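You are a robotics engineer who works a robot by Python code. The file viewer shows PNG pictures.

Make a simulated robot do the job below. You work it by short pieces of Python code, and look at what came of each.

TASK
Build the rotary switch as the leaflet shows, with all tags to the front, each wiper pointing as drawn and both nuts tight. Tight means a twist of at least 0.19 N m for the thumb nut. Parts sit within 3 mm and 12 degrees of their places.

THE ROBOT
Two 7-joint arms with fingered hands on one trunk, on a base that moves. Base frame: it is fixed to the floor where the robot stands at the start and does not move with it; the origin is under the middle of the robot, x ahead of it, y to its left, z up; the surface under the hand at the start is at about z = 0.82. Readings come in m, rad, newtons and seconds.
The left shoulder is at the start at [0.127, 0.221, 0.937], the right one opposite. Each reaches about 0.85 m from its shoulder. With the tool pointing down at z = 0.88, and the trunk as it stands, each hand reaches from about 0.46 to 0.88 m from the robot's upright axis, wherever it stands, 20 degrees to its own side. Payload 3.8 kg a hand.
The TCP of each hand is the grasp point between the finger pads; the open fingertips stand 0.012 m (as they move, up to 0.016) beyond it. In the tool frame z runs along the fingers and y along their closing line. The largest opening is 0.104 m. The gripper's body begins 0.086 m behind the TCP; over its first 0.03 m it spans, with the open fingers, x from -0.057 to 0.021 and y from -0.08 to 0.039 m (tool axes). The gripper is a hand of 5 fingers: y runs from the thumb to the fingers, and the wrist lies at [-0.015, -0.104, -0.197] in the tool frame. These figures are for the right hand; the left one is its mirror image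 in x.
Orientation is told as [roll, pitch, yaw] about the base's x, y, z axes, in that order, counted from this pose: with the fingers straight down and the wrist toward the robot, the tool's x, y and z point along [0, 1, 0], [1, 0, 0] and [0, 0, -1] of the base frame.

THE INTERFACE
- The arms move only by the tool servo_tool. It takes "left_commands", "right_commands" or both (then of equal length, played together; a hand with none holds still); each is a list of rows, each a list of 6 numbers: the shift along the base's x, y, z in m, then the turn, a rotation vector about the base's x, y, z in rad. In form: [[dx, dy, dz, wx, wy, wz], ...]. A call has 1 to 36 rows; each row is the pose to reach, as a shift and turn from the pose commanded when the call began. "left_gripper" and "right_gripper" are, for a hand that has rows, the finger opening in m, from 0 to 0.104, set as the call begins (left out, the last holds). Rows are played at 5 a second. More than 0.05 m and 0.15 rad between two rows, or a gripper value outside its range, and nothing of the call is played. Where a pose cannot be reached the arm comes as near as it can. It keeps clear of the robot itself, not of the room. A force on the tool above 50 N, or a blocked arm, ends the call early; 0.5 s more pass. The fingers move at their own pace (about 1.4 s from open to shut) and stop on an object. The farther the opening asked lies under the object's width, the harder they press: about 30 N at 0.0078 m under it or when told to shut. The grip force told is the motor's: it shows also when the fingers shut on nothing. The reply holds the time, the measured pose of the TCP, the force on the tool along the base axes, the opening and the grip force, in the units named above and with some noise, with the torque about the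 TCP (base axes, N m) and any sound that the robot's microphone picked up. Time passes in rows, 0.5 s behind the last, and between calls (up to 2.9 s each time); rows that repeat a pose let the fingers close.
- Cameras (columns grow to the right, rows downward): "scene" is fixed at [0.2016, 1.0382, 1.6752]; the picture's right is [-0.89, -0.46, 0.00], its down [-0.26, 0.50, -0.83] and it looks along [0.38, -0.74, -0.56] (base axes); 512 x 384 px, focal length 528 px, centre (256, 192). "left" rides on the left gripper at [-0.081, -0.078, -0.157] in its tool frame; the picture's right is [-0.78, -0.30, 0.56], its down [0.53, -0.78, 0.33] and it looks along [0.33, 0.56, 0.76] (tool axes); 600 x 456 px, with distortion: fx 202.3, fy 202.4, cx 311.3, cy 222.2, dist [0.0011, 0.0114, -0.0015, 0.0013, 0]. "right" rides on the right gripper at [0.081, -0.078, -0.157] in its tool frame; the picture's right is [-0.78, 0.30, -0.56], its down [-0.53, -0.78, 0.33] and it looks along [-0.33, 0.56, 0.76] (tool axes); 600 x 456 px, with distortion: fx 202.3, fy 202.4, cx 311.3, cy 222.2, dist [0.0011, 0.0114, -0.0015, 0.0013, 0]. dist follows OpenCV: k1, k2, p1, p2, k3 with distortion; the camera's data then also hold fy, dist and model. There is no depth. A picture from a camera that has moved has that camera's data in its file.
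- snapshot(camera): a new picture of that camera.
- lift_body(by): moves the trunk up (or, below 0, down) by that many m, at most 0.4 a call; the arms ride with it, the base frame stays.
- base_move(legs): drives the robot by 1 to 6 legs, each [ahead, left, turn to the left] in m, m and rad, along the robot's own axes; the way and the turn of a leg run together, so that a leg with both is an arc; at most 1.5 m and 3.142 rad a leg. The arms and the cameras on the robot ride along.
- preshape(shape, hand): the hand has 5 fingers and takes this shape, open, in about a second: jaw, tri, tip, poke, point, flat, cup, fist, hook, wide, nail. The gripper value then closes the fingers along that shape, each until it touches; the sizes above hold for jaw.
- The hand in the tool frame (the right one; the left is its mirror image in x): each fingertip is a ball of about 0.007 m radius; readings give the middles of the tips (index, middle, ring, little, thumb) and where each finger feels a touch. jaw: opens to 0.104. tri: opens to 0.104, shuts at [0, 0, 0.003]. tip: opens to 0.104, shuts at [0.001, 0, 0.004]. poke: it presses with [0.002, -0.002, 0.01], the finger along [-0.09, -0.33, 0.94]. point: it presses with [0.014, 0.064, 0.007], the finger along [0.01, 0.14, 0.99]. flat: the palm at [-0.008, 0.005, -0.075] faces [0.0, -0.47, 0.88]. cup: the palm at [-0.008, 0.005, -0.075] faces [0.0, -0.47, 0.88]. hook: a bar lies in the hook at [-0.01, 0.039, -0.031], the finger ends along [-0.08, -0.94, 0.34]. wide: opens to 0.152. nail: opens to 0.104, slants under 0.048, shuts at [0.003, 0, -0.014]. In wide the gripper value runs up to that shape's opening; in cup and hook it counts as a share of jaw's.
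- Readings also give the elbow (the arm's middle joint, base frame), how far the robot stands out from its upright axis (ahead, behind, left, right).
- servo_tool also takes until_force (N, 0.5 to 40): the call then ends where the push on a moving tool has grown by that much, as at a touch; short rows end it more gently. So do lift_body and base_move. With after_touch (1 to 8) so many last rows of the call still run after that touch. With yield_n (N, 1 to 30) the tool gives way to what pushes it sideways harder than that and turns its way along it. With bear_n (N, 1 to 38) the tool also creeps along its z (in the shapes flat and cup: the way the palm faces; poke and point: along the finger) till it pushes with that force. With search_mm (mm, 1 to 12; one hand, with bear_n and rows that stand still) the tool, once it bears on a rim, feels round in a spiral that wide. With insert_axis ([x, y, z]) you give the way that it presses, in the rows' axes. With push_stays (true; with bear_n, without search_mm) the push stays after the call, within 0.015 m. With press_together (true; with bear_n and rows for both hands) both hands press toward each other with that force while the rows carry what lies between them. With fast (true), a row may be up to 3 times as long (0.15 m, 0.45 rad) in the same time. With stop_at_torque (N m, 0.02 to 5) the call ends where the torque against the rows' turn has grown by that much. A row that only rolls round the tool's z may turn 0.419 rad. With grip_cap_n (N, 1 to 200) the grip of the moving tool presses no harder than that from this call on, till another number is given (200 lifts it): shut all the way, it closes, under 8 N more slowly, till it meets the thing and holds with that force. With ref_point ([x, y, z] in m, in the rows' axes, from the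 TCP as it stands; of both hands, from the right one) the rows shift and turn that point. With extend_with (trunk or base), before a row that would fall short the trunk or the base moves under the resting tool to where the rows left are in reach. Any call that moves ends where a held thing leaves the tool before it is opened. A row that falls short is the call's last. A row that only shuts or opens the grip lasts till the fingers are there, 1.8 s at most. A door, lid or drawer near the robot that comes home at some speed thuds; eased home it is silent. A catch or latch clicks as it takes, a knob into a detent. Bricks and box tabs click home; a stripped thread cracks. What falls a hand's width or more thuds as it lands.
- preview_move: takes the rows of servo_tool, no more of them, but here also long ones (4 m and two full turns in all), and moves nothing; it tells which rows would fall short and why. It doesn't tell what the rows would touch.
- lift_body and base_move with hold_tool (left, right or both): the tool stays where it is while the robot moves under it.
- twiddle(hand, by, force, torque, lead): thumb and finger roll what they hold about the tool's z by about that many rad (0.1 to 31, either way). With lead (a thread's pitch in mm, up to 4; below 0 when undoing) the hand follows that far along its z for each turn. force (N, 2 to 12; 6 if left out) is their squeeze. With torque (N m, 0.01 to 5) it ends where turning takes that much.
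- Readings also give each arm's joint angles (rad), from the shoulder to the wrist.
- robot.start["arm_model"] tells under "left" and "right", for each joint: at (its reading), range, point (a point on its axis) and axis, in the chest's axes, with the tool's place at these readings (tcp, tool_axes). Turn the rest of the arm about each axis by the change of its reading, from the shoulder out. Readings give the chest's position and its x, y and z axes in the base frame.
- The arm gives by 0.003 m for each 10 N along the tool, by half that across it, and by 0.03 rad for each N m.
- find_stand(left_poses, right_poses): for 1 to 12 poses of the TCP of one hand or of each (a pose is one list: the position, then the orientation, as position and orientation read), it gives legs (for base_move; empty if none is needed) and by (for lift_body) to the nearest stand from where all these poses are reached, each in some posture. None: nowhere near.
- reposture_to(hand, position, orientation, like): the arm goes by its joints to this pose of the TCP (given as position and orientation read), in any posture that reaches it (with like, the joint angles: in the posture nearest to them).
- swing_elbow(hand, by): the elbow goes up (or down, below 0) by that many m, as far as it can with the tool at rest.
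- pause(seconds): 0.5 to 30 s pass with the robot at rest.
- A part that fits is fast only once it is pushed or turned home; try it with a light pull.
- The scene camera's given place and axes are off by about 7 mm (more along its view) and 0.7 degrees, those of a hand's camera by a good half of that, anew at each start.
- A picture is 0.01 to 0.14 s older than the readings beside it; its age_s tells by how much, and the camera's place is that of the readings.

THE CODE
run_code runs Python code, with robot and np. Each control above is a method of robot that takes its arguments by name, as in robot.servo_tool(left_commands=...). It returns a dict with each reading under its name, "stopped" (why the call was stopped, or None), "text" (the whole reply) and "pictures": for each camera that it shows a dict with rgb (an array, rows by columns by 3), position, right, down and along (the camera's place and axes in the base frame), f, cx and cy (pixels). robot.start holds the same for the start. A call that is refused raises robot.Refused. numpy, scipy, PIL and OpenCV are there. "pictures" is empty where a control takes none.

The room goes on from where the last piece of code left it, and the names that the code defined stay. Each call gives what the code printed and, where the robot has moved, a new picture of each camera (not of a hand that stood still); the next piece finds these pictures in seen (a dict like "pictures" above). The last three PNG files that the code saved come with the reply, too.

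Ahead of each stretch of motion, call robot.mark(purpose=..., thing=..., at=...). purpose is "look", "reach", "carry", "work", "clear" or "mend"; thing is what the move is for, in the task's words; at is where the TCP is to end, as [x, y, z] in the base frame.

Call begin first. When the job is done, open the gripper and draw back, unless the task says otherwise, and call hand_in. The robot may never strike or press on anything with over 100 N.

Request:
begin()

```text
The code runs in /workdir/runs/start0.
t: 0.0
left_position: [0.5585, 0.1399, 1.1057]
left_orientation: [-0.002, 0.0, -0.001]
left_wrist_force: [0.3, -0.1, -0.5]
left_torque: [0.02, -0.01, -0.03]
left_width: 0.1037
left_grasp_force: 0.1
left_shape: jaw
left_fingertips: [[-0.0062, 0.058, 0.0032], [0.0104, 0.0596, 0.0034], [0.0273, 0.0598, -0.0004], [0.0433, 0.0573, -0.0187], [-0.0002, -0.0596, 0.0019]]
left_joint angles: [2.436, 0.564, -0.995, 1.491, 1.337, -2.011, 0.824]
left_elbow: [0.3563, 0.3566, 1.061]
right_position: [0.5334, -0.3068, 1.0996]
right_orientation: [-0.001, 0.001, -0.002]
right_wrist_force: [-0.2, 1.1, 0.4]
right_torque: [-0.03, 0.01, 0.0]
right_width: 0.1039
right_grasp_force: 0.0
right_shape: jaw
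right_fingertips: [[0.0065, 0.0582, 0.0032], [-0.0107, 0.0595, 0.0036], [-0.0278, 0.0586, 0.0], [-0.0427, 0.0564, -0.019], [-0.0003, -0.0593, 0.0017]]
right_joint angles: [0.312, 2.241, 0.761, 1.567, 2.04, -1.464, 0.442]
right_elbow: [0.1709, -0.4349, 1.1306]
trunk travel left (down, up): [-0.05, 0.406]
robot x, y, heading: [-0.002, 0.0003, -0.003]
stands out: [0.636, 0.316, 0.436, 0.515]
chest position: [0.0905, 0.0002, 0.9525]
chest axes: [[0.9097, 0.0, -0.4153], [0.0, 1.0, 0.0], [0.4153, 0.0, 0.9097]]
at 0 s; pictures: scene, right, left
```

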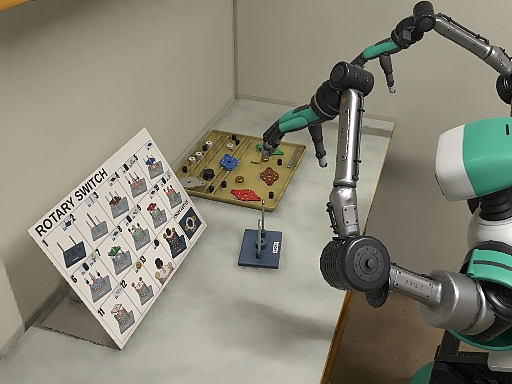

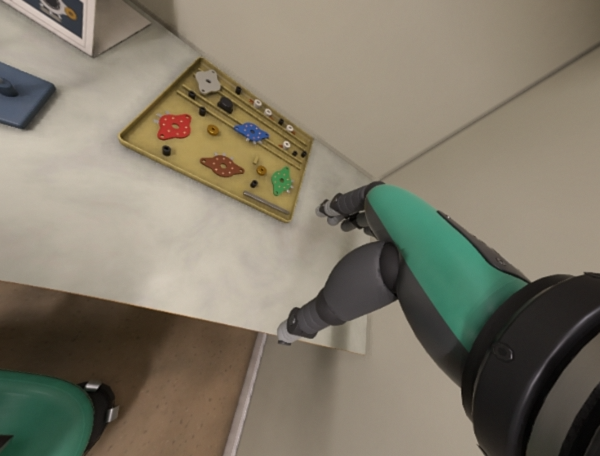

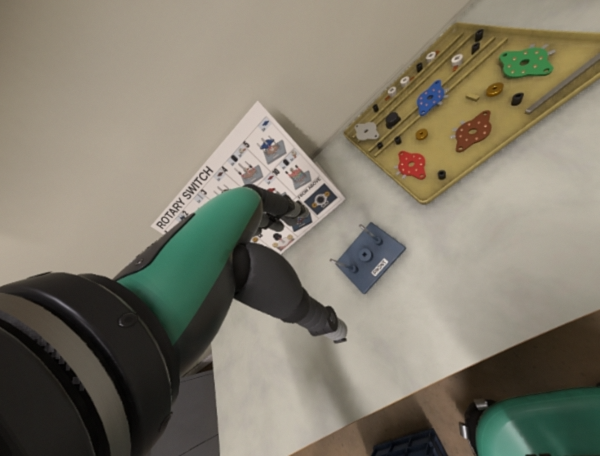

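```python
import numpy as np, cv2, os, json
from PIL import Image
print(robot.start.keys())
for k,v in robot.start['pictures'].items():
    print(k, {a:(b if a!='rgb' else b.shape) for a,b in v.items()})
print(robot.start['arm_model'])
def crop(rgb, x0,y0,x1,y1, s, name):
    im = Image.fromarray(rgb[y0:y1,x0:x1]).resize(((x1-x0)*s,(y1-y0)*s), Image.LANCZOS)
    im.save(name)
P=robot.start['pictures']
crop(P['scene']['rgb'],20,120,215,355,5,'a.png')
crop(P['scene']['rgb'],170,120,320,280,6,'b.png')
crop(P['right']['rgb'],110,45,325,230,5,'c.png')
print(os.getcwd(), os.listdir('.'))
```

```text
dict_keys(['stopped', 'text', 't', 'left_position', 'left_orientation', 'left_wrist_force', 'left_torque', 'left_width', 'left_grasp_force', 'left_shape', 'left_fingertips', 'left_joint angles', 'left_elbow', 'right_position', 'right_orientation', 'right_wrist_force', 'right_torque', 'right_width', 'right_grasp_force', 'right_shape', 'right_fingertips', 'right_joint angles', 'right_elbow', 'trunk travel left (down, up)', 'robot x, y, heading', 'stands out', 'chest position', 'chest axes', 'pictures', 'arm_model'])
scene {'position': array([0.2016, 1.0382, 1.6752]), 'right': array([-0.8893, -0.4572,  0.    ]), 'down': array([-0.2571,  0.5   , -0.827 ]), 'along': array([ 0.3781, -0.7355, -0.5623]), 'f': 527.5, 'cx': 256.0, 'cy': 192.0, 'age_s': 0.124, 'rgb': (384, 512, 3)}
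right {'position': array([ 0.4564, -0.2233,  1.2581]), 'right': array([ 0.2964, -0.7771,  0.5552]), 'down': array([-0.7769, -0.5343, -0.3331]), 'along': array([ 0.5554, -0.3327, -0.7621]), 'f': 202.3, 'cx': 311.3, 'cy': 222.2, 'fy': 202.4, 'dist': array([ 0.0011,  0.0114, -0.0015,  0.0013,  0.    ]), 'model': 'radial', 'age_s': 0.116, 'rgb': (456, 600, 3)}
left {'position': array([0.4812, 0.0609, 1.2613]), 'right': array([-0.2965, -0.777 , -0.5552]), 'down': array([-0.7767,  0.5345, -0.3332]), 'along': array([ 0.5558,  0.3324, -0.7621]), 'f': 202.3, 'cx': 311.3, 'cy': 222.2, 'fy': 202.4, 'dist': array([ 0.0011,  0.0114, -0.0015,  0.0013,  0.    ]), 'model': 'radial', 'age_s': 0.103, 'rgb': (456, 600, 3)}
{'left': {'at': [2.43596, 0.56374, -0.99431, 1.49103, 1.33692, -2.0101, 0.82345], 'range': [[-1.15192, 2.96706], [-0.40143, 2.56563], [-2.56563, 2.56563], [0.03491, 2.51327], [-2.86234, 2.86234], [-2.00713, 2.00713], [-3.00197, 3.00197]], 'point': [[0.0396, 0.1521, 0.0001], [0.0396, 0.2211, 0.0001], [0.0876, 0.2679, 0.0565], [0.1959, 0.3562, 0.2086], [0.2039, 0.304, 0.304], [0.1859, 0.1559, 0.4698], [0.2343, 0.1559, 0.4436]], 'axis': [[0.0, -1.0, 0.0], [-0.7614, 0.0, 0.6483], [-0.548, -0.5343, -0.6436], [0.8271, -0.4607, -0.3218], [0.0805, 0.6638, -0.7435], [-0.3494, -0.6798, -0.6448], [-0.8791, -0.0002, 0.4766]], 'slides': [False, False, False, False, False, False, False], 'tcp': [0.3629, 0.1409, 0.3337], 'tool_axes': [[-0.0002, 1.0, -0.0001], [0.9097, 0.0002, 0.4153], [0.4153, 0.0, -0.9097]]}, 'right': {'at': [0.31294, 2.2403, 0.76027, 1.56748, 2.03994, -1.46381, 0.44244], 'range': [[-1.15192, 2.96706], [-0.40143, 2.56563], [-2.56563, 2.56563], [0.03491, 2.51327], [-2.86234, 2.86234], [-2.00713, 2.00713], [-3.00197, 3.00197]], 'point': [[0.0396, -0.152, 0.0001], [0.0396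, -0.2211, 0.0001], [0.0228, -0.2898, 0.0519], [-0.0008, -0.4374, 0.1944], [0.0482, -0.416, 0.2893], [0.1647, -0.3212, 0.4542], [0.2131, -0.3212, 0.428]], 'axis': [[0.0, -1.0, 0.0], [-0.9513, 0.0, -0.3082], [-0.1913, -0.7841, 0.5904], [-0.8307, 0.4497, 0.3281], [0.5222, 0.4251, 0.7393], [0.2035, -0.904, 0.3761], [0.8792, -0.0003, -0.4764]], 'slides': [False, False, False, False, False, False, False], 'tcp': [0.3417, -0.3062, 0.3182], 'tool_axes': [[0.0005, 1.0, 0.0003], [0.9096, -0.0006, 0.4155], [0.4155, 0.0001, -0.9096]]}}
/workdir/runs/start0 ['now.json', '.link', '.new', 'a.png', '.mark', 'c.png', '.shown', 'printed.txt', 'pics', 'b.png']
at 0 s; pictures: a.png, b.png, c.png
```

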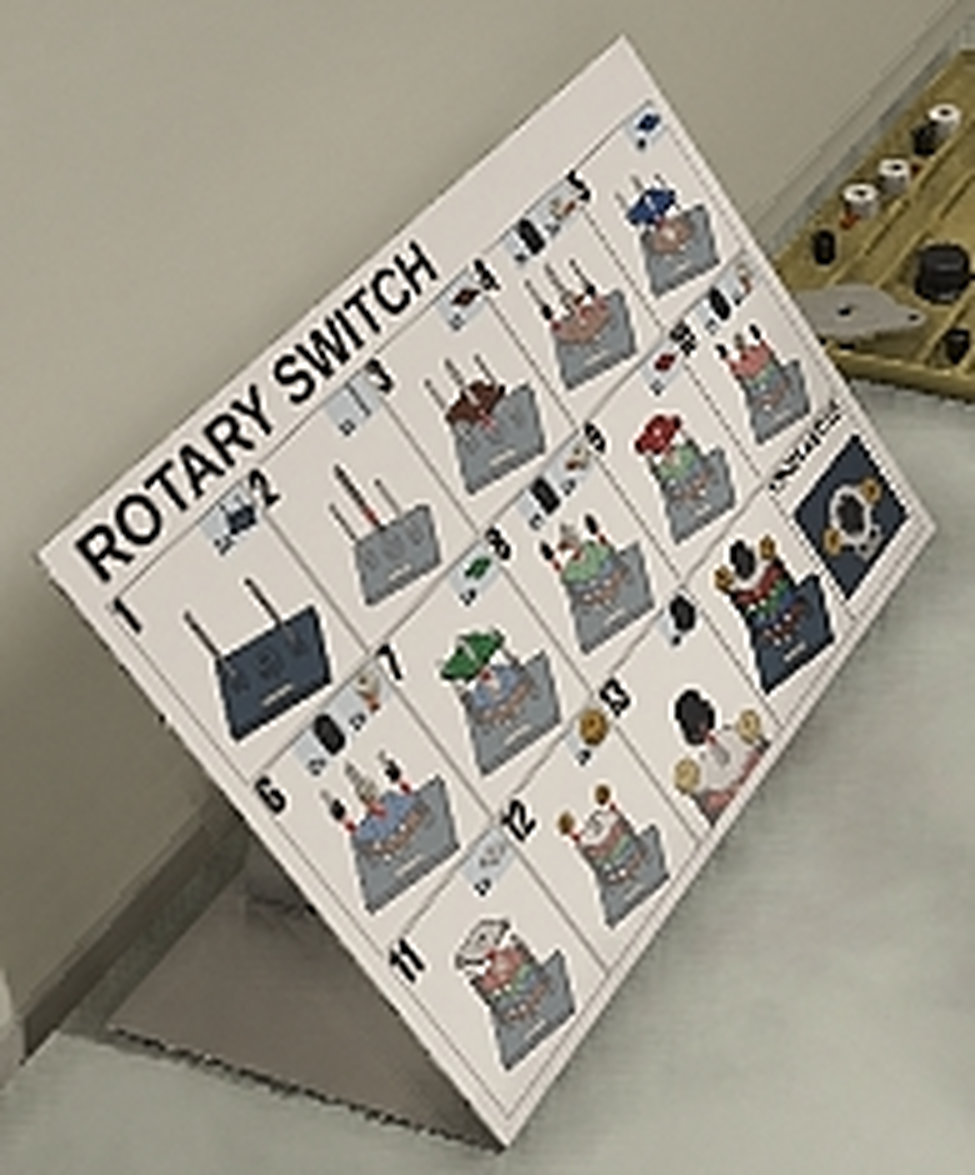

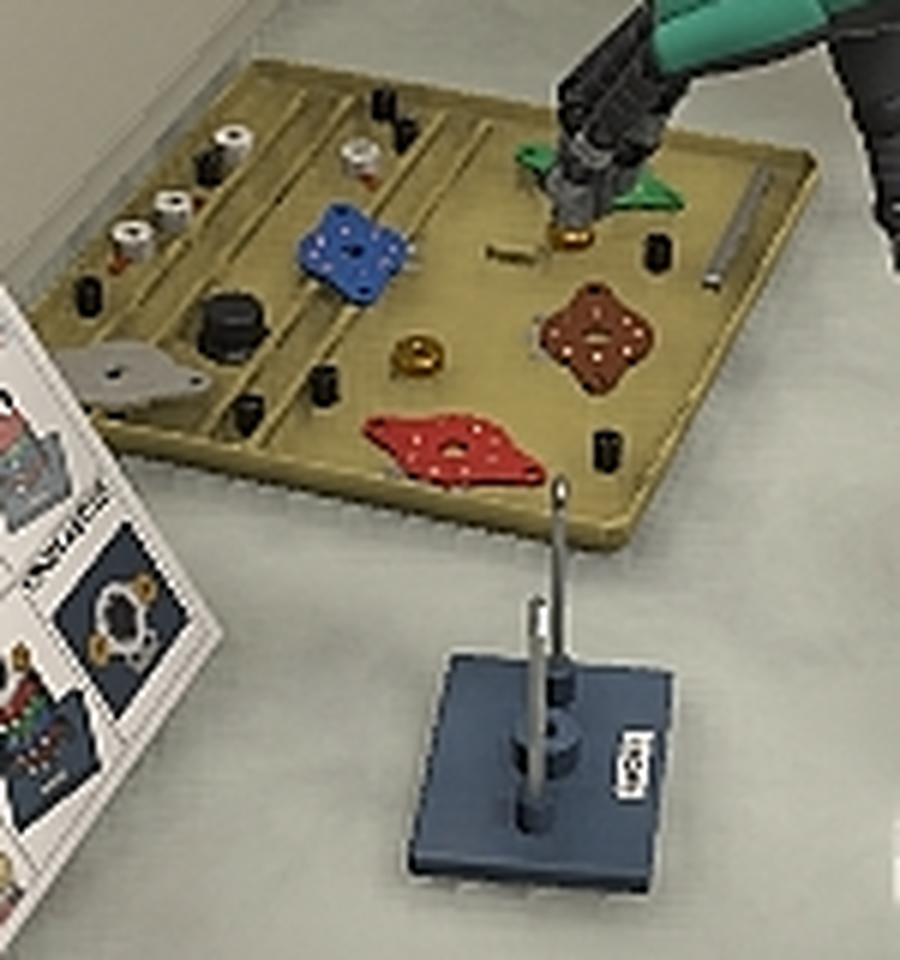

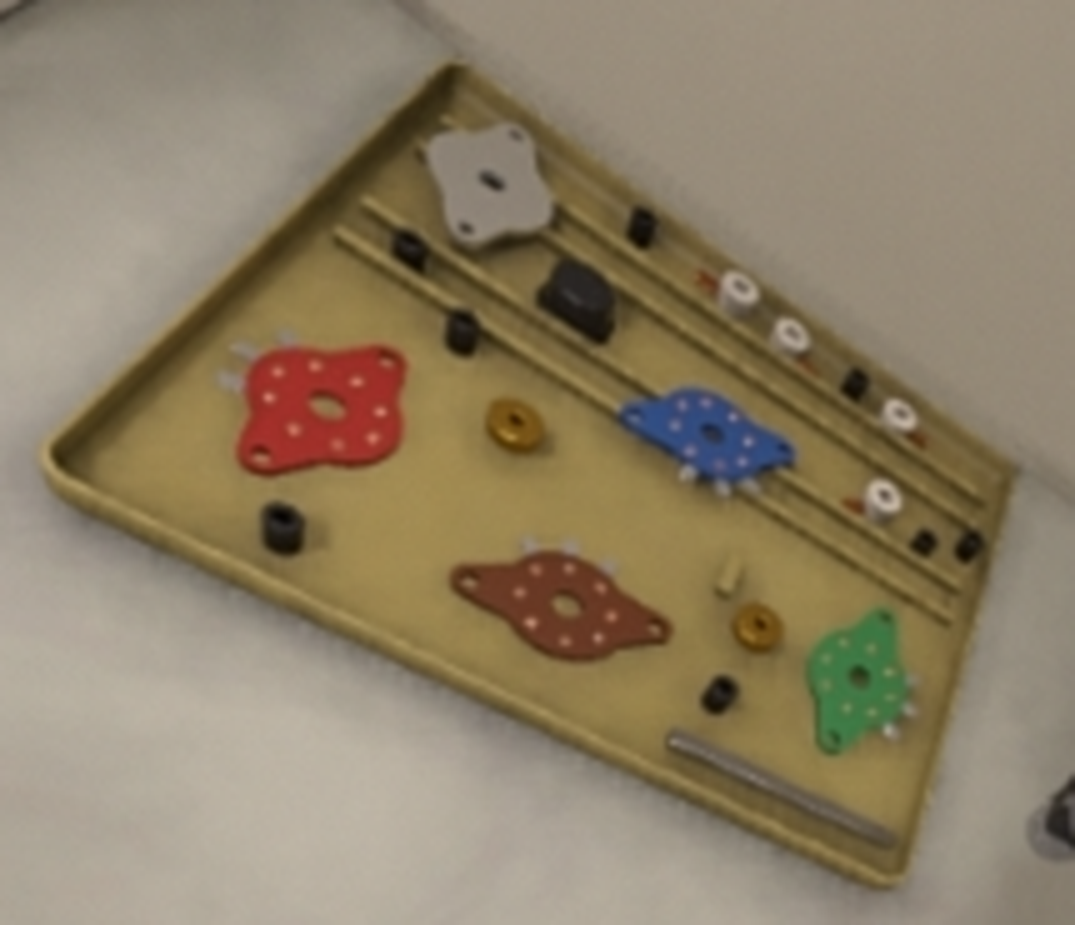

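```python
from scipy.spatial.transform import Rotation as Rot
def cam_R(p):
    R=np.array([p['right'],p['down'],p['along']],float)
    u,s,vt=np.linalg.svd(R); return u@vt   # world->cam
def cam_K(p):
    return np.array([[p['f'],0,p['cx']],[0,p.get('fy',p['f']),p['cy']],[0,0,1.]])
def cam_D(p):
    return np.array(p.get('dist',np.zeros(5)),float)
def proj(p,X):
    X=np.asarray(X,float); sh=X.shape[:-1]
    Xc=(X.reshape(-1,3)-p['position'])@cam_R(p).T
    x=Xc[:,0]/Xc[:,2]; y=Xc[:,1]/Xc[:,2]
    k1,k2,p1,p2,k3=cam_D(p); r2=x*x+y*y
    g=1+k1*r2+k2*r2**2+k3*r2**3
    xd=x*g+2*p1*x*y+p2*(r2+2*x*x); yd=y*g+p1*(r2+2*y*y)+2*p2*x*y
    K=cam_K(p)
    return np.stack([K[0,0]*xd+K[0,2],K[1,1]*yd+K[1,2]],-1).reshape(sh+(2,))
def ray(p,uv):
    uv=np.asarray(uv,float).reshape(-1,1,2)
    n=cv2.undistortPointsIter(uv,cam_K(p),cam_D(p),None,None,(3,50,1e-10)).reshape(-1,2)
    d=np.c_[n,np.ones(len(n))]@cam_R(p)
    return d/np.linalg.norm(d,axis=1,keepdims=True)
def onz(p,uv,z):
    d=ray(p,uv); t=(z-p['position'][2])/d[:,2]
    return np.squeeze(p['position']+d*t[:,None])
def tri(obs):
    A=np.zeros((3,3));b=np.zeros(3)
    for p,uv in obs:
        d=ray(p,uv)[0]; M=np.eye(3)-np.outer(d,d); A+=M; b+=M@p['position']
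    X=np.linalg.solve(A,b)
    return X,[np.round(proj(p,X)-uv,1) for p,uv in obs]
def avg(cam,n=8):
    acc=[];ps=[]
    for i in range(n):
        r=robot.snapshot(camera=cam)
        p=r['pictures'][cam] if 'pictures' in r else r
        acc.append(p['rgb'].astype(np.float32)); ps.append(p)
    q=dict(ps[-1]); q['rgb']=np.clip(np.mean(acc,0),0,255).round().astype(np.uint8); q['f32']=np.mean(acc,0)
    for k in ['position','right','down','along']:
        q[k]=np.mean([p[k] for p in ps],0)
    q['sd']=np.std([p['position'] for p in ps],0)
    q['r']={k:v for k,v in r.items() if k!='pictures'}
    return q
r=robot.snapshot(camera='scene'); print(r.keys(), r.get('text'))
S0=avg('scene',10); L0=avg('left',10); R0=avg('right',10)
print(L0['sd'],R0['sd'],L0['position'],R0['position'])
crop(S0['rgb'],20,120,215,355,5,'a.png')
crop(L0['rgb'],320,10,600,300,4,'b.png')
crop(R0['rgb'],110,45,325,230,5,'c.png')
```

```text
dict_keys(['stopped', 'text', 'taken', 'pictures']) taken
[0.0000000e+00 6.9388939e-18 0.0000000e+00] [5.55111512e-17 0.00000000e+00 2.22044605e-16] [0.4812 0.0609 1.2613] [ 0.4564 -0.2233  1.2581]
at 0 s; pictures: a.png, b.png, c.png
```

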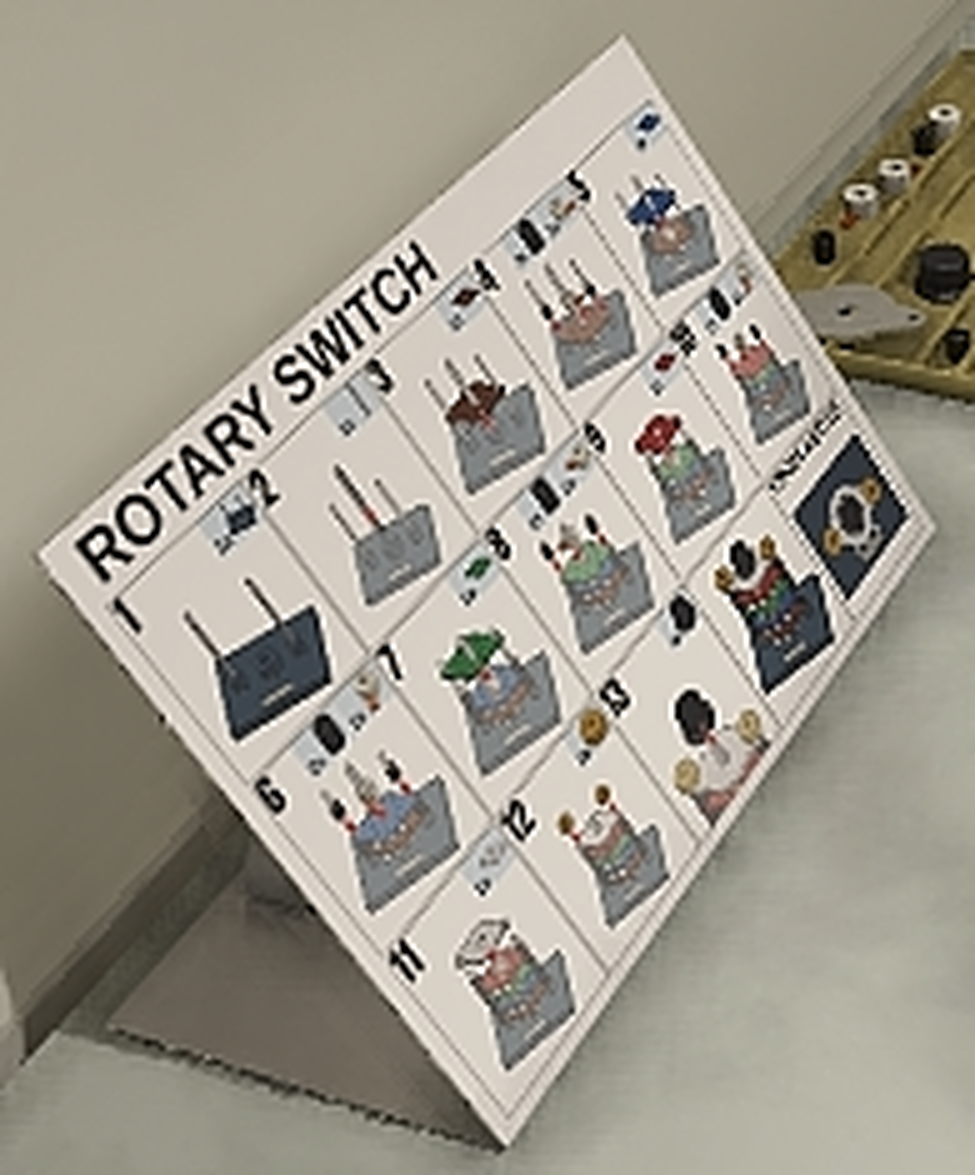

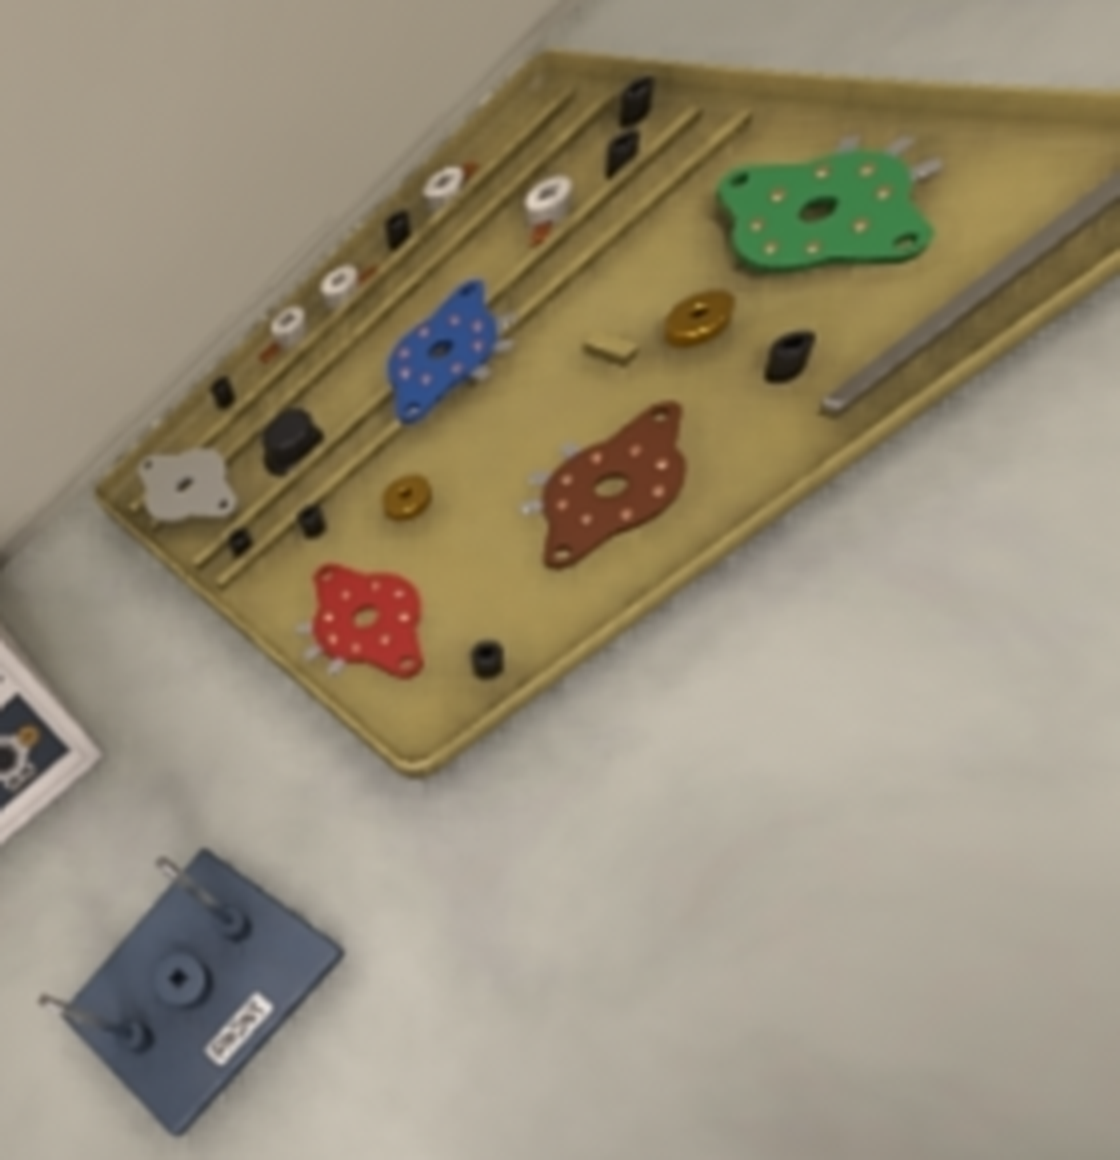

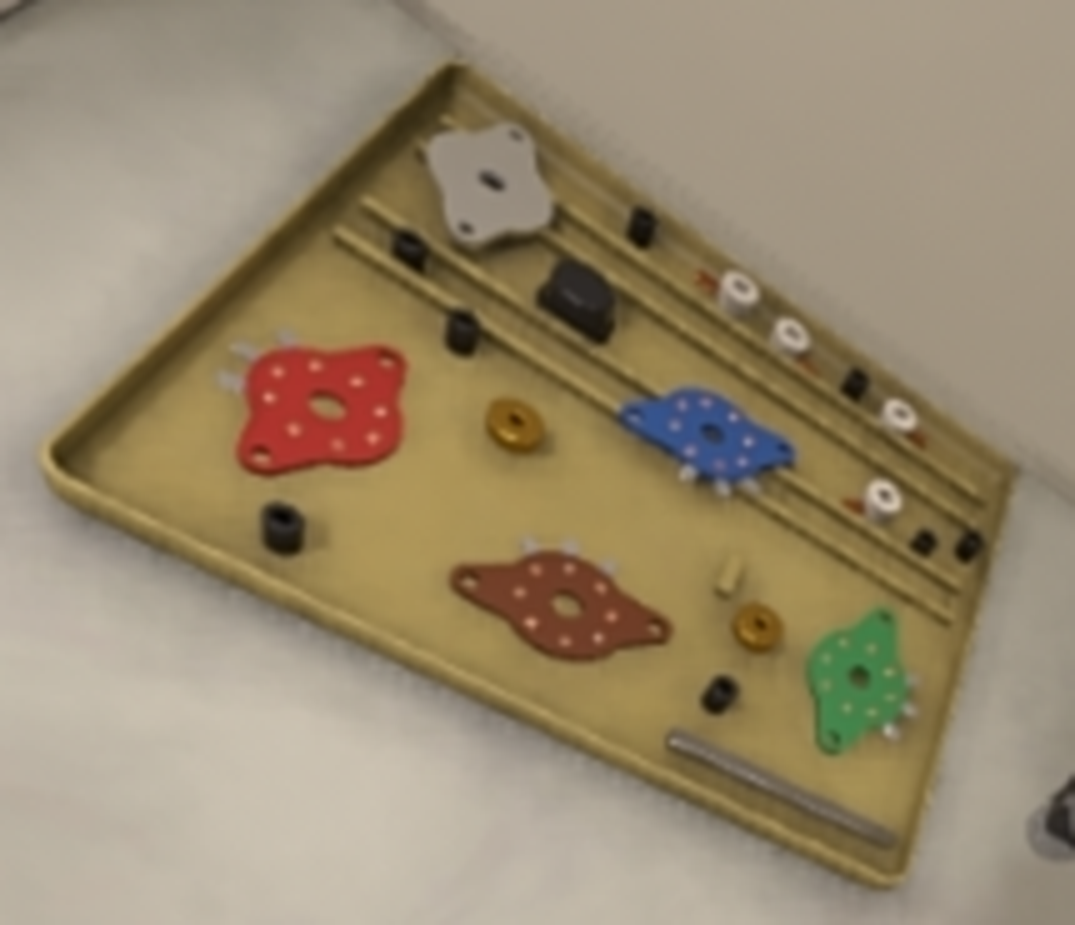

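```python
from PIL import ImageDraw
def ortho(p,xr,yr,z,res=0.0005,name=None,grid=0.02):
    # picture: up = +x, right = -y
    xs=np.arange(xr[1],xr[0],-res); ys=np.arange(yr[1],yr[0],-res)
    X,Y=np.meshgrid(xs,ys,indexing='ij')
    W=np.stack([X,Y,np.full_like(X,z)],-1)
    uv=proj(p,W).astype(np.float32)
    im=cv2.remap(p['rgb'],uv[...,0],uv[...,1],cv2.INTER_CUBIC)
    if name is not None:
        I=Image.fromarray(im); d=ImageDraw.Draw(I)
        if grid:
            for gx in np.arange(np.ceil(xr[0]/grid)*grid,xr[1],grid):
                v=(xr[1]-gx)/res; d.line([(0,v),(8,v)],fill=(255,0,0)); d.text((10,v-5),'%.3f'%gx,fill=(255,0,0))
                for gy in np.arange(np.ceil(yr[0]/grid)*grid,yr[1],grid):
                    u=(yr[1]-gy)/res; d.ellipse([u-1,v-1,u+1,v+1],fill=(0,255,255))
            for gy in np.arange(np.ceil(yr[0]/grid)*grid,yr[1],grid):
                u=(yr[1]-gy)/res; d.line([(u,0),(u,8)],fill=(255,0,0)); d.text((u-14,10),'%.3f'%gy,fill=(255,0,0))
        I.save(name)
    return im
ortho(L0,(0.45,0.85),(-0.35,0.2),0.825,name='a.png',grid=0.05)
ortho(R0,(0.45,0.85),(-0.35,0.2),0.825,name='b.png',grid=0.05)
ortho(S0,(0.45,0.85),(-0.35,0.2),0.825,name='c.png',grid=0.05)
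# leaflet corners
for uv in [(20+38/5,120+555/5),(20+625/5,120+35/5),(20+938/5,120+523/5),(20+507/5,120+1150/5)]:
    print(uv,onz(S0,uv,0.82))
print(tri([(S0,(144.5,126.5)),(L0,(259,101))]), tri([(S0,(27,230.5)),(L0,(151,226))]), tri([(S0,(207,224)),(L0,(345,198.5)),(R0,(92,56))]))
```

```text
(27.6, 231.0) [1.2224801  0.35155153 0.82      ]
(145.0, 127.0) [ 1.31051612 -0.26382873  0.82      ]
(207.6, 224.6) [0.82040775 0.11431279 0.82      ]
(121.4, 350.0) [0.7591262  0.54296315 0.82      ]
(array([0.95672169, 0.15165209, 1.08636272]), [array([0.8, 2.9]), array([-1.9, -3.7])]) (array([0.89676651, 0.57059477, 1.0890914 ]), [array([1.1, 2.2]), array([-1.3, -1.3])]) (array([0.80038864, 0.13477777, 0.83374289]), [array([2.8, 2.9]), array([-1. , -1.6]), array([ 1.5, -2.5])])
at 0 s; pictures: a.png, b.png, c.png
```

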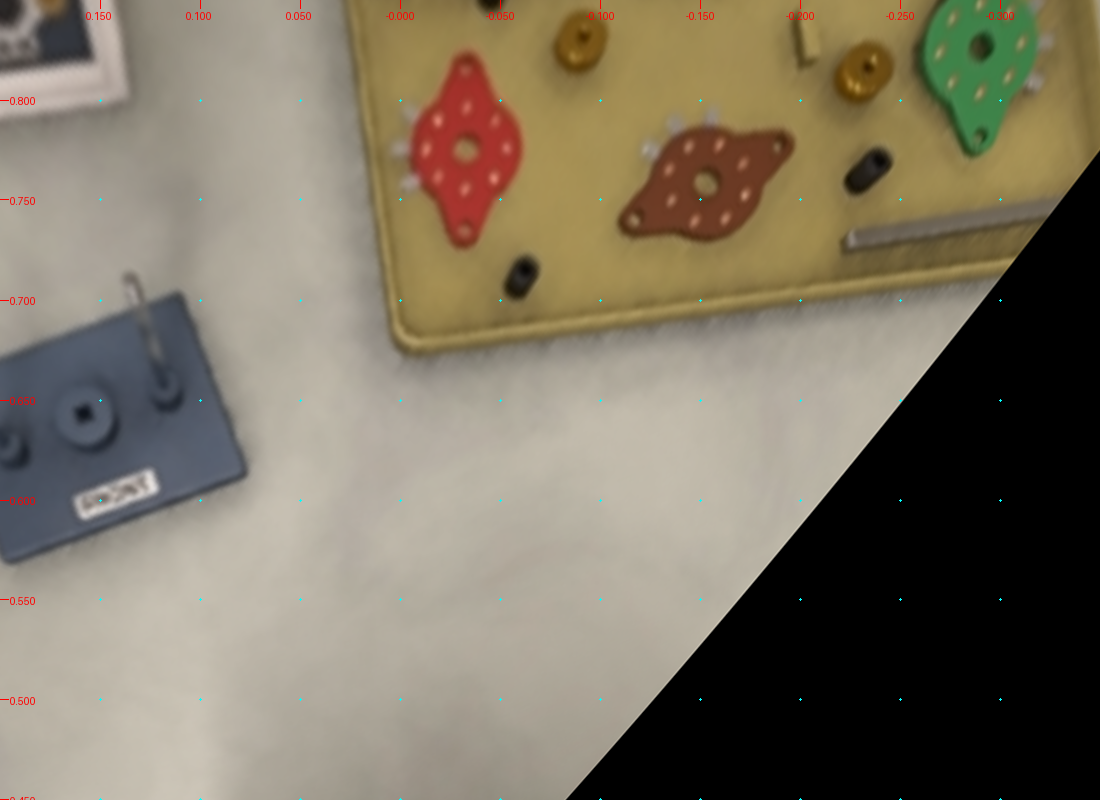

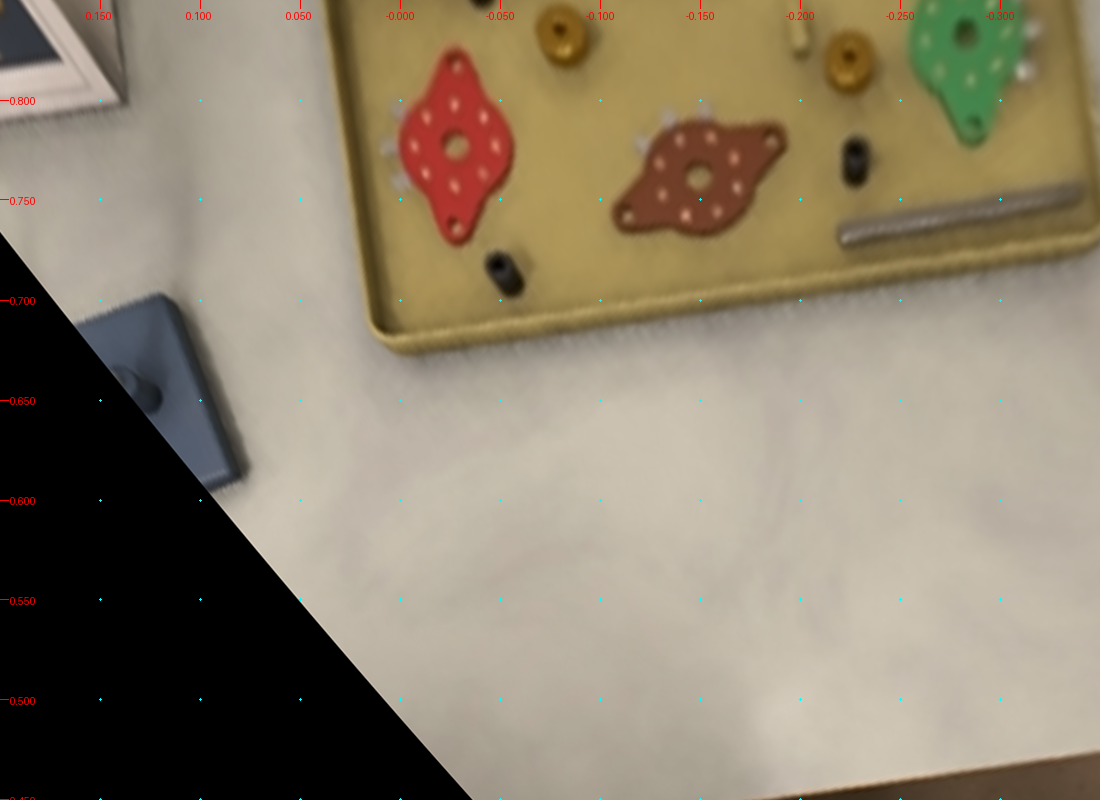

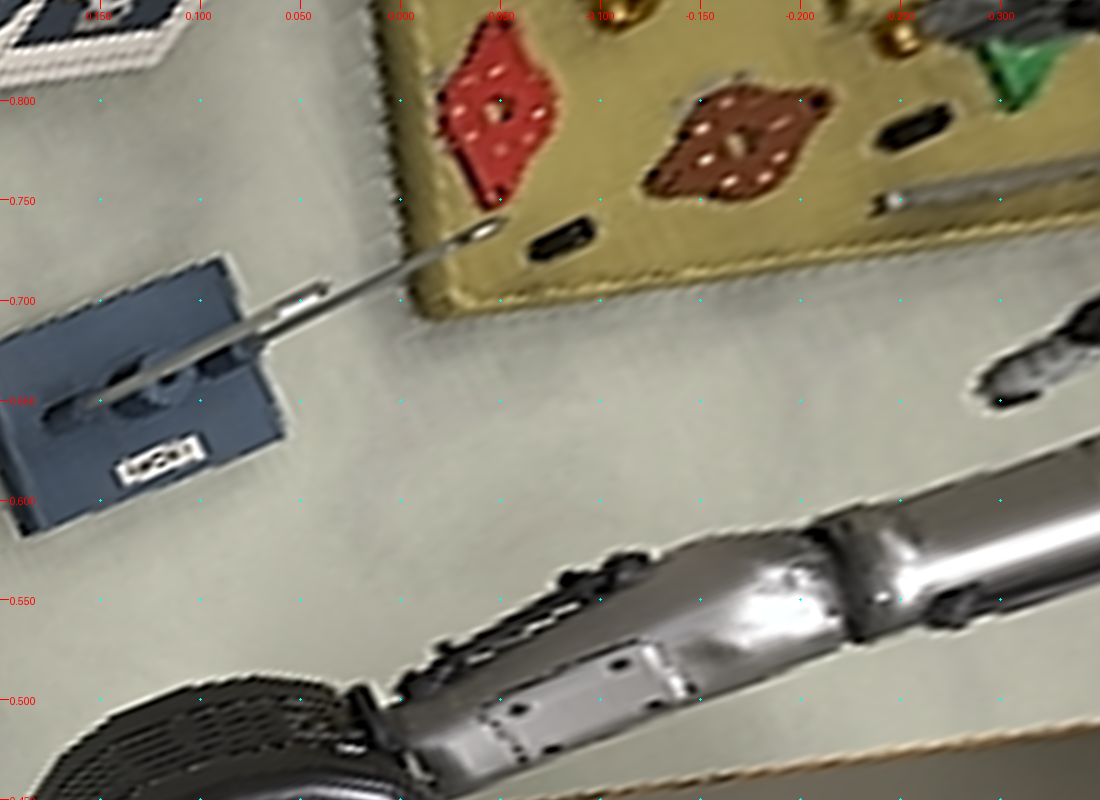

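```python
ortho(L0,(0.66,1.04),(-0.38,0.1),0.826,res=0.0004,name='a.png',grid=0.04)
ortho(R0,(0.66,1.04),(-0.38,0.1),0.826,res=0.0004,name='b.png',grid=0.04)
ortho(S0,(0.66,1.04),(-0.38,0.1),0.826,res=0.0004,name='c.png',grid=0.04)
```

```text
at 0 s; pictures: a.png, b.png, c.png
```

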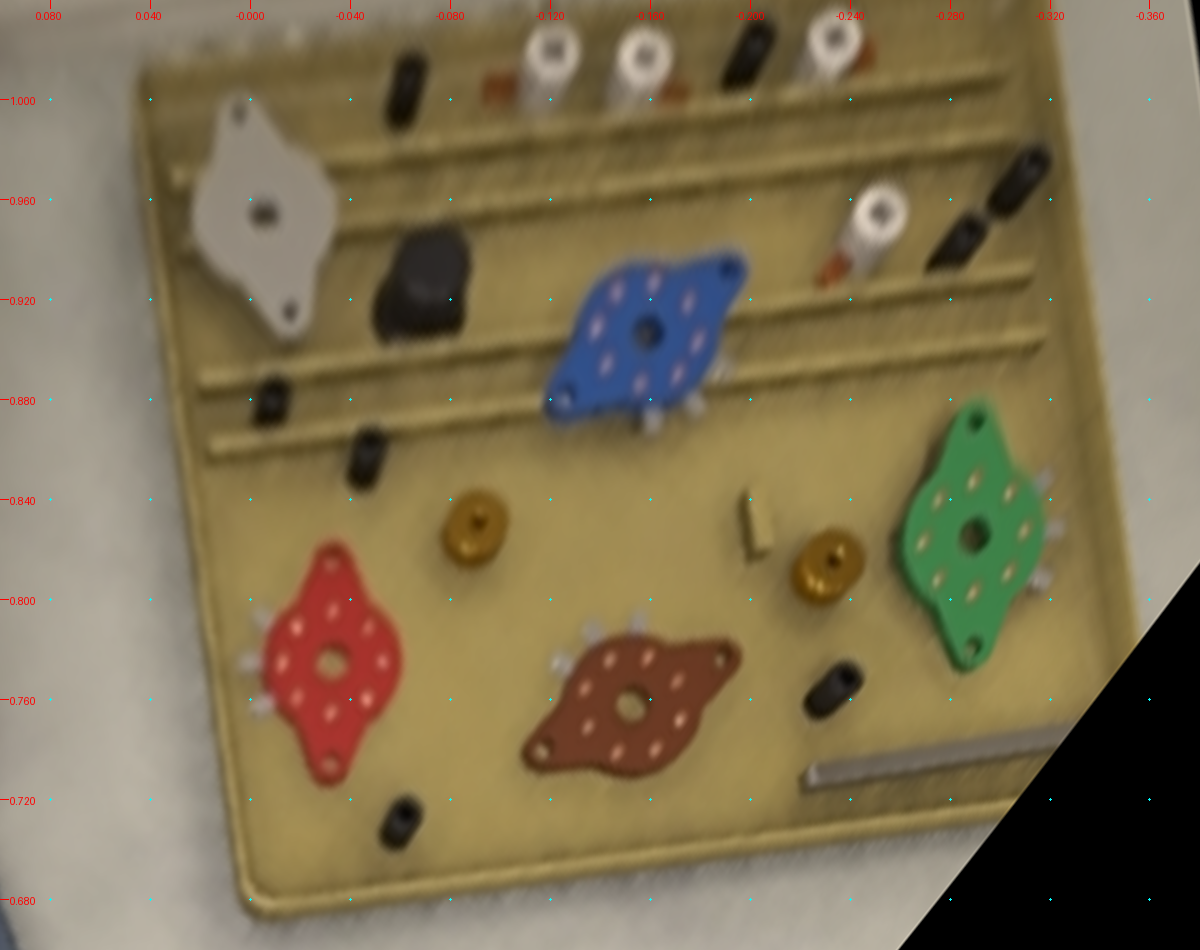

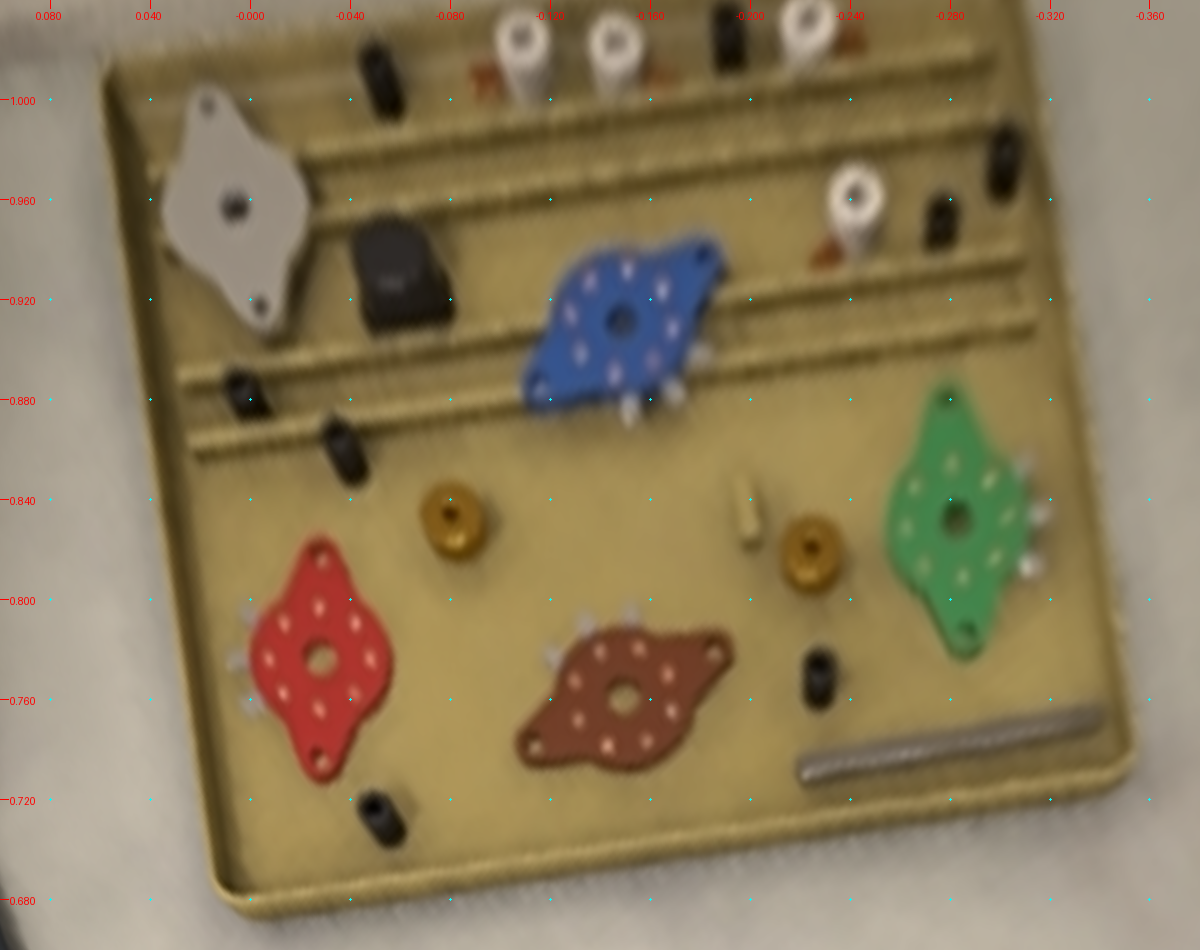

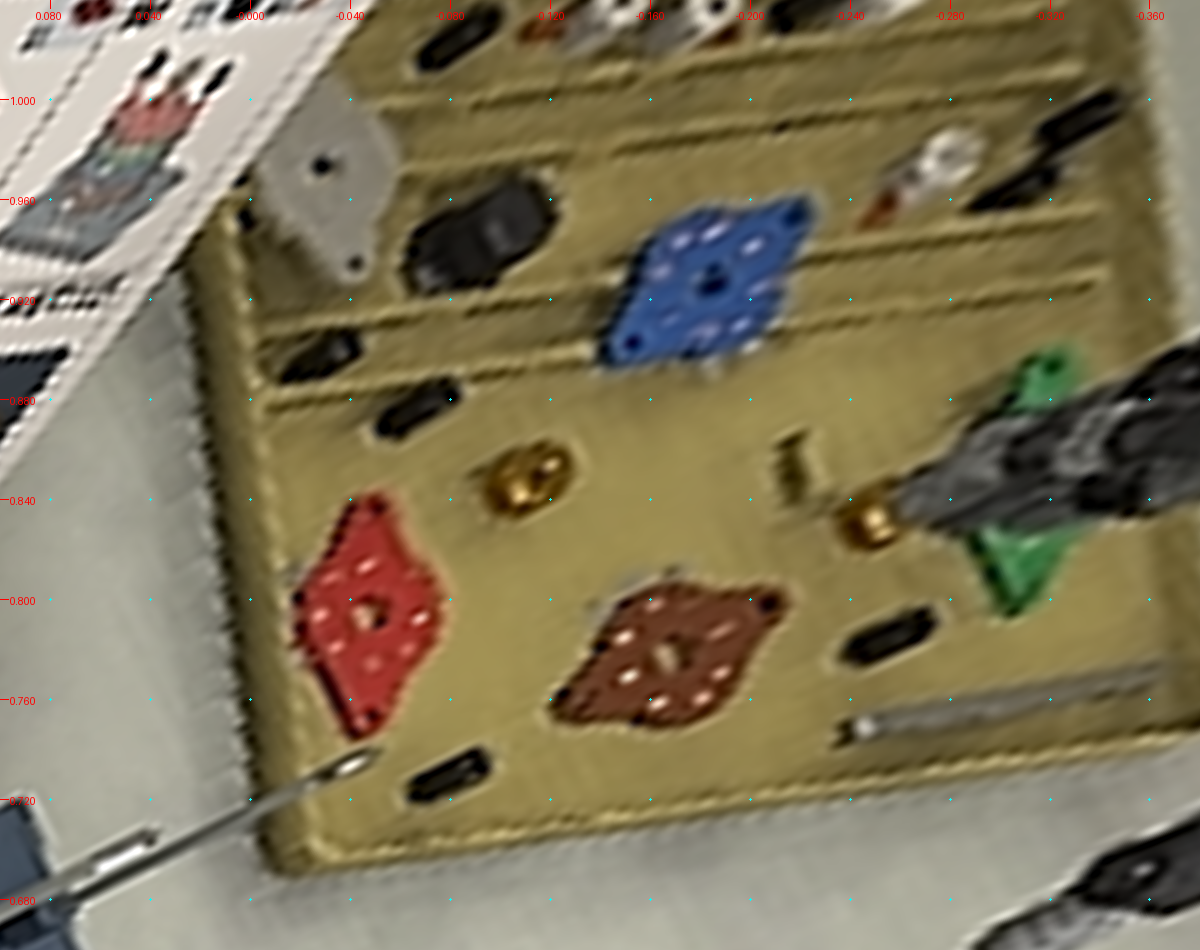

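```python
from scipy.optimize import least_squares
RT0=np.array([[0,1,0],[1,0,0],[0,0,-1.]]).T
def rpy2R(o): return Rot.from_euler('xyz',o).as_matrix()@RT0
def R2rpy(R): return Rot.from_matrix(R@RT0.T).as_euler('xyz')
def rv(v): return Rot.from_rotvec(np.asarray(v,float)).as_matrix()
def Rz(a): return rv([0,0,np.radians(a)])
def Ry(a): return rv([0,np.radians(a),0])
def Rx(a): return rv([np.radians(a),0,0])
AM=robot.start['arm_model']
def fk(hand,q,chest):
    m=AM[hand]; R=np.eye(3); t=np.zeros(3); pts=[]; axs=[]
    for i in range(7):
        a=np.array(m['axis'][i]); a=a/np.linalg.norm(a); p=np.array(m['point'][i])
        pts.append(R@p+t); axs.append(R@a)
        Ri=rv(a*(q[i]-m['at'][i])); t=R@(p-Ri@p)+t; R=R@Ri
    cp,cA=chest; cR=np.array(cA).T
    return cp+cR@(R@np.array(m['tcp'])+t), cR@R@np.array(m['tool_axes']).T, cp+np.array(pts)@cR.T, np.array(axs)@cR.T
st=robot.start
CH=(np.array(st['chest position']),np.array(st['chest axes']))
for h in ['left','right']:
    p,R,pts,axs=fk(h,st[h+'_joint angles'],CH); print(h,p.round(4),R2rpy(R).round(4)); print(pts.round(3)); print(axs.round(3))
def pose(p,yaw=0,R=None):
    R=Rz(yaw)@RT0 if R is None else R
    return [float(x) for x in list(p)+list(R2rpy(R))]
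for poses in ([pose((1.0,-0.22,0.835),0),pose((1.0,-0.05,0.835),0),pose((0.64,0.157,0.9),20),pose((0.74,-0.28,0.835),8),pose((0.64,0.157,0.98),20)],
              [pose((1.0,-0.22,0.835),0),pose((1.0,-0.05,0.835),0),pose((0.64,0.157,0.9),80),pose((0.74,-0.28,0.835),8),pose((0.64,0.157,0.98),80)]):
    print(robot.find_stand(right_poses=poses))
```

```text
left [0.5592 0.1414 1.1051] [0.0006 0.001  0.0015]
[[0.127 0.152 0.936]
 [0.127 0.221 0.936]
 [0.194 0.268 0.968]
 [0.355 0.356 1.061]
 [0.402 0.304 1.144]
 [0.455 0.156 1.303]
 [0.488 0.156 1.259]]
[[ 0.    -1.     0.   ]
 [-0.423  0.     0.906]
 [-0.766 -0.535 -0.358]
 [ 0.619 -0.46  -0.637]
 [-0.236  0.664 -0.709]
 [-0.586 -0.68  -0.442]
 [-0.601 -0.001  0.799]]
right [ 0.5336 -0.3058  1.1001] [-0.0005  0.0001 -0.    ]
[[ 0.127 -0.152  0.936]
 [ 0.127 -0.221  0.936]
 [ 0.133 -0.29   0.99 ]
 [ 0.171 -0.437  1.13 ]
 [ 0.255 -0.416  1.196]
 [ 0.429 -0.321  1.297]
 [ 0.462 -0.321  1.253]]
[[ 0.    -1.     0.   ]
 [-0.993  0.     0.116]
 [ 0.072 -0.784  0.617]
 [-0.619  0.45   0.643]
 [ 0.782  0.425  0.455]
 [ 0.342 -0.904  0.258]
 [ 0.602 -0.    -0.799]]
{'stopped': None, 'text': 'legs: [[0.15, -0.15, 0.0], [0.0, 0.0, 1.047]]\nby: 0.0', 'legs': [[0.15, -0.15, 0.0], [0.0, 0.0, 1.047]], 'by': 0.0, 'pictures': {}}
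{'stopped': None, 'text': 'legs: [[0.15, -0.15, 0.0], [0.0, 0.0, 1.047]]\nby: 0.0', 'legs': [[0.15, -0.15, 0.0], [0.0, 0.0, 1.047]], 'by': 0.0, 'pictures': {}}
at 0 s; pictures: scene
```

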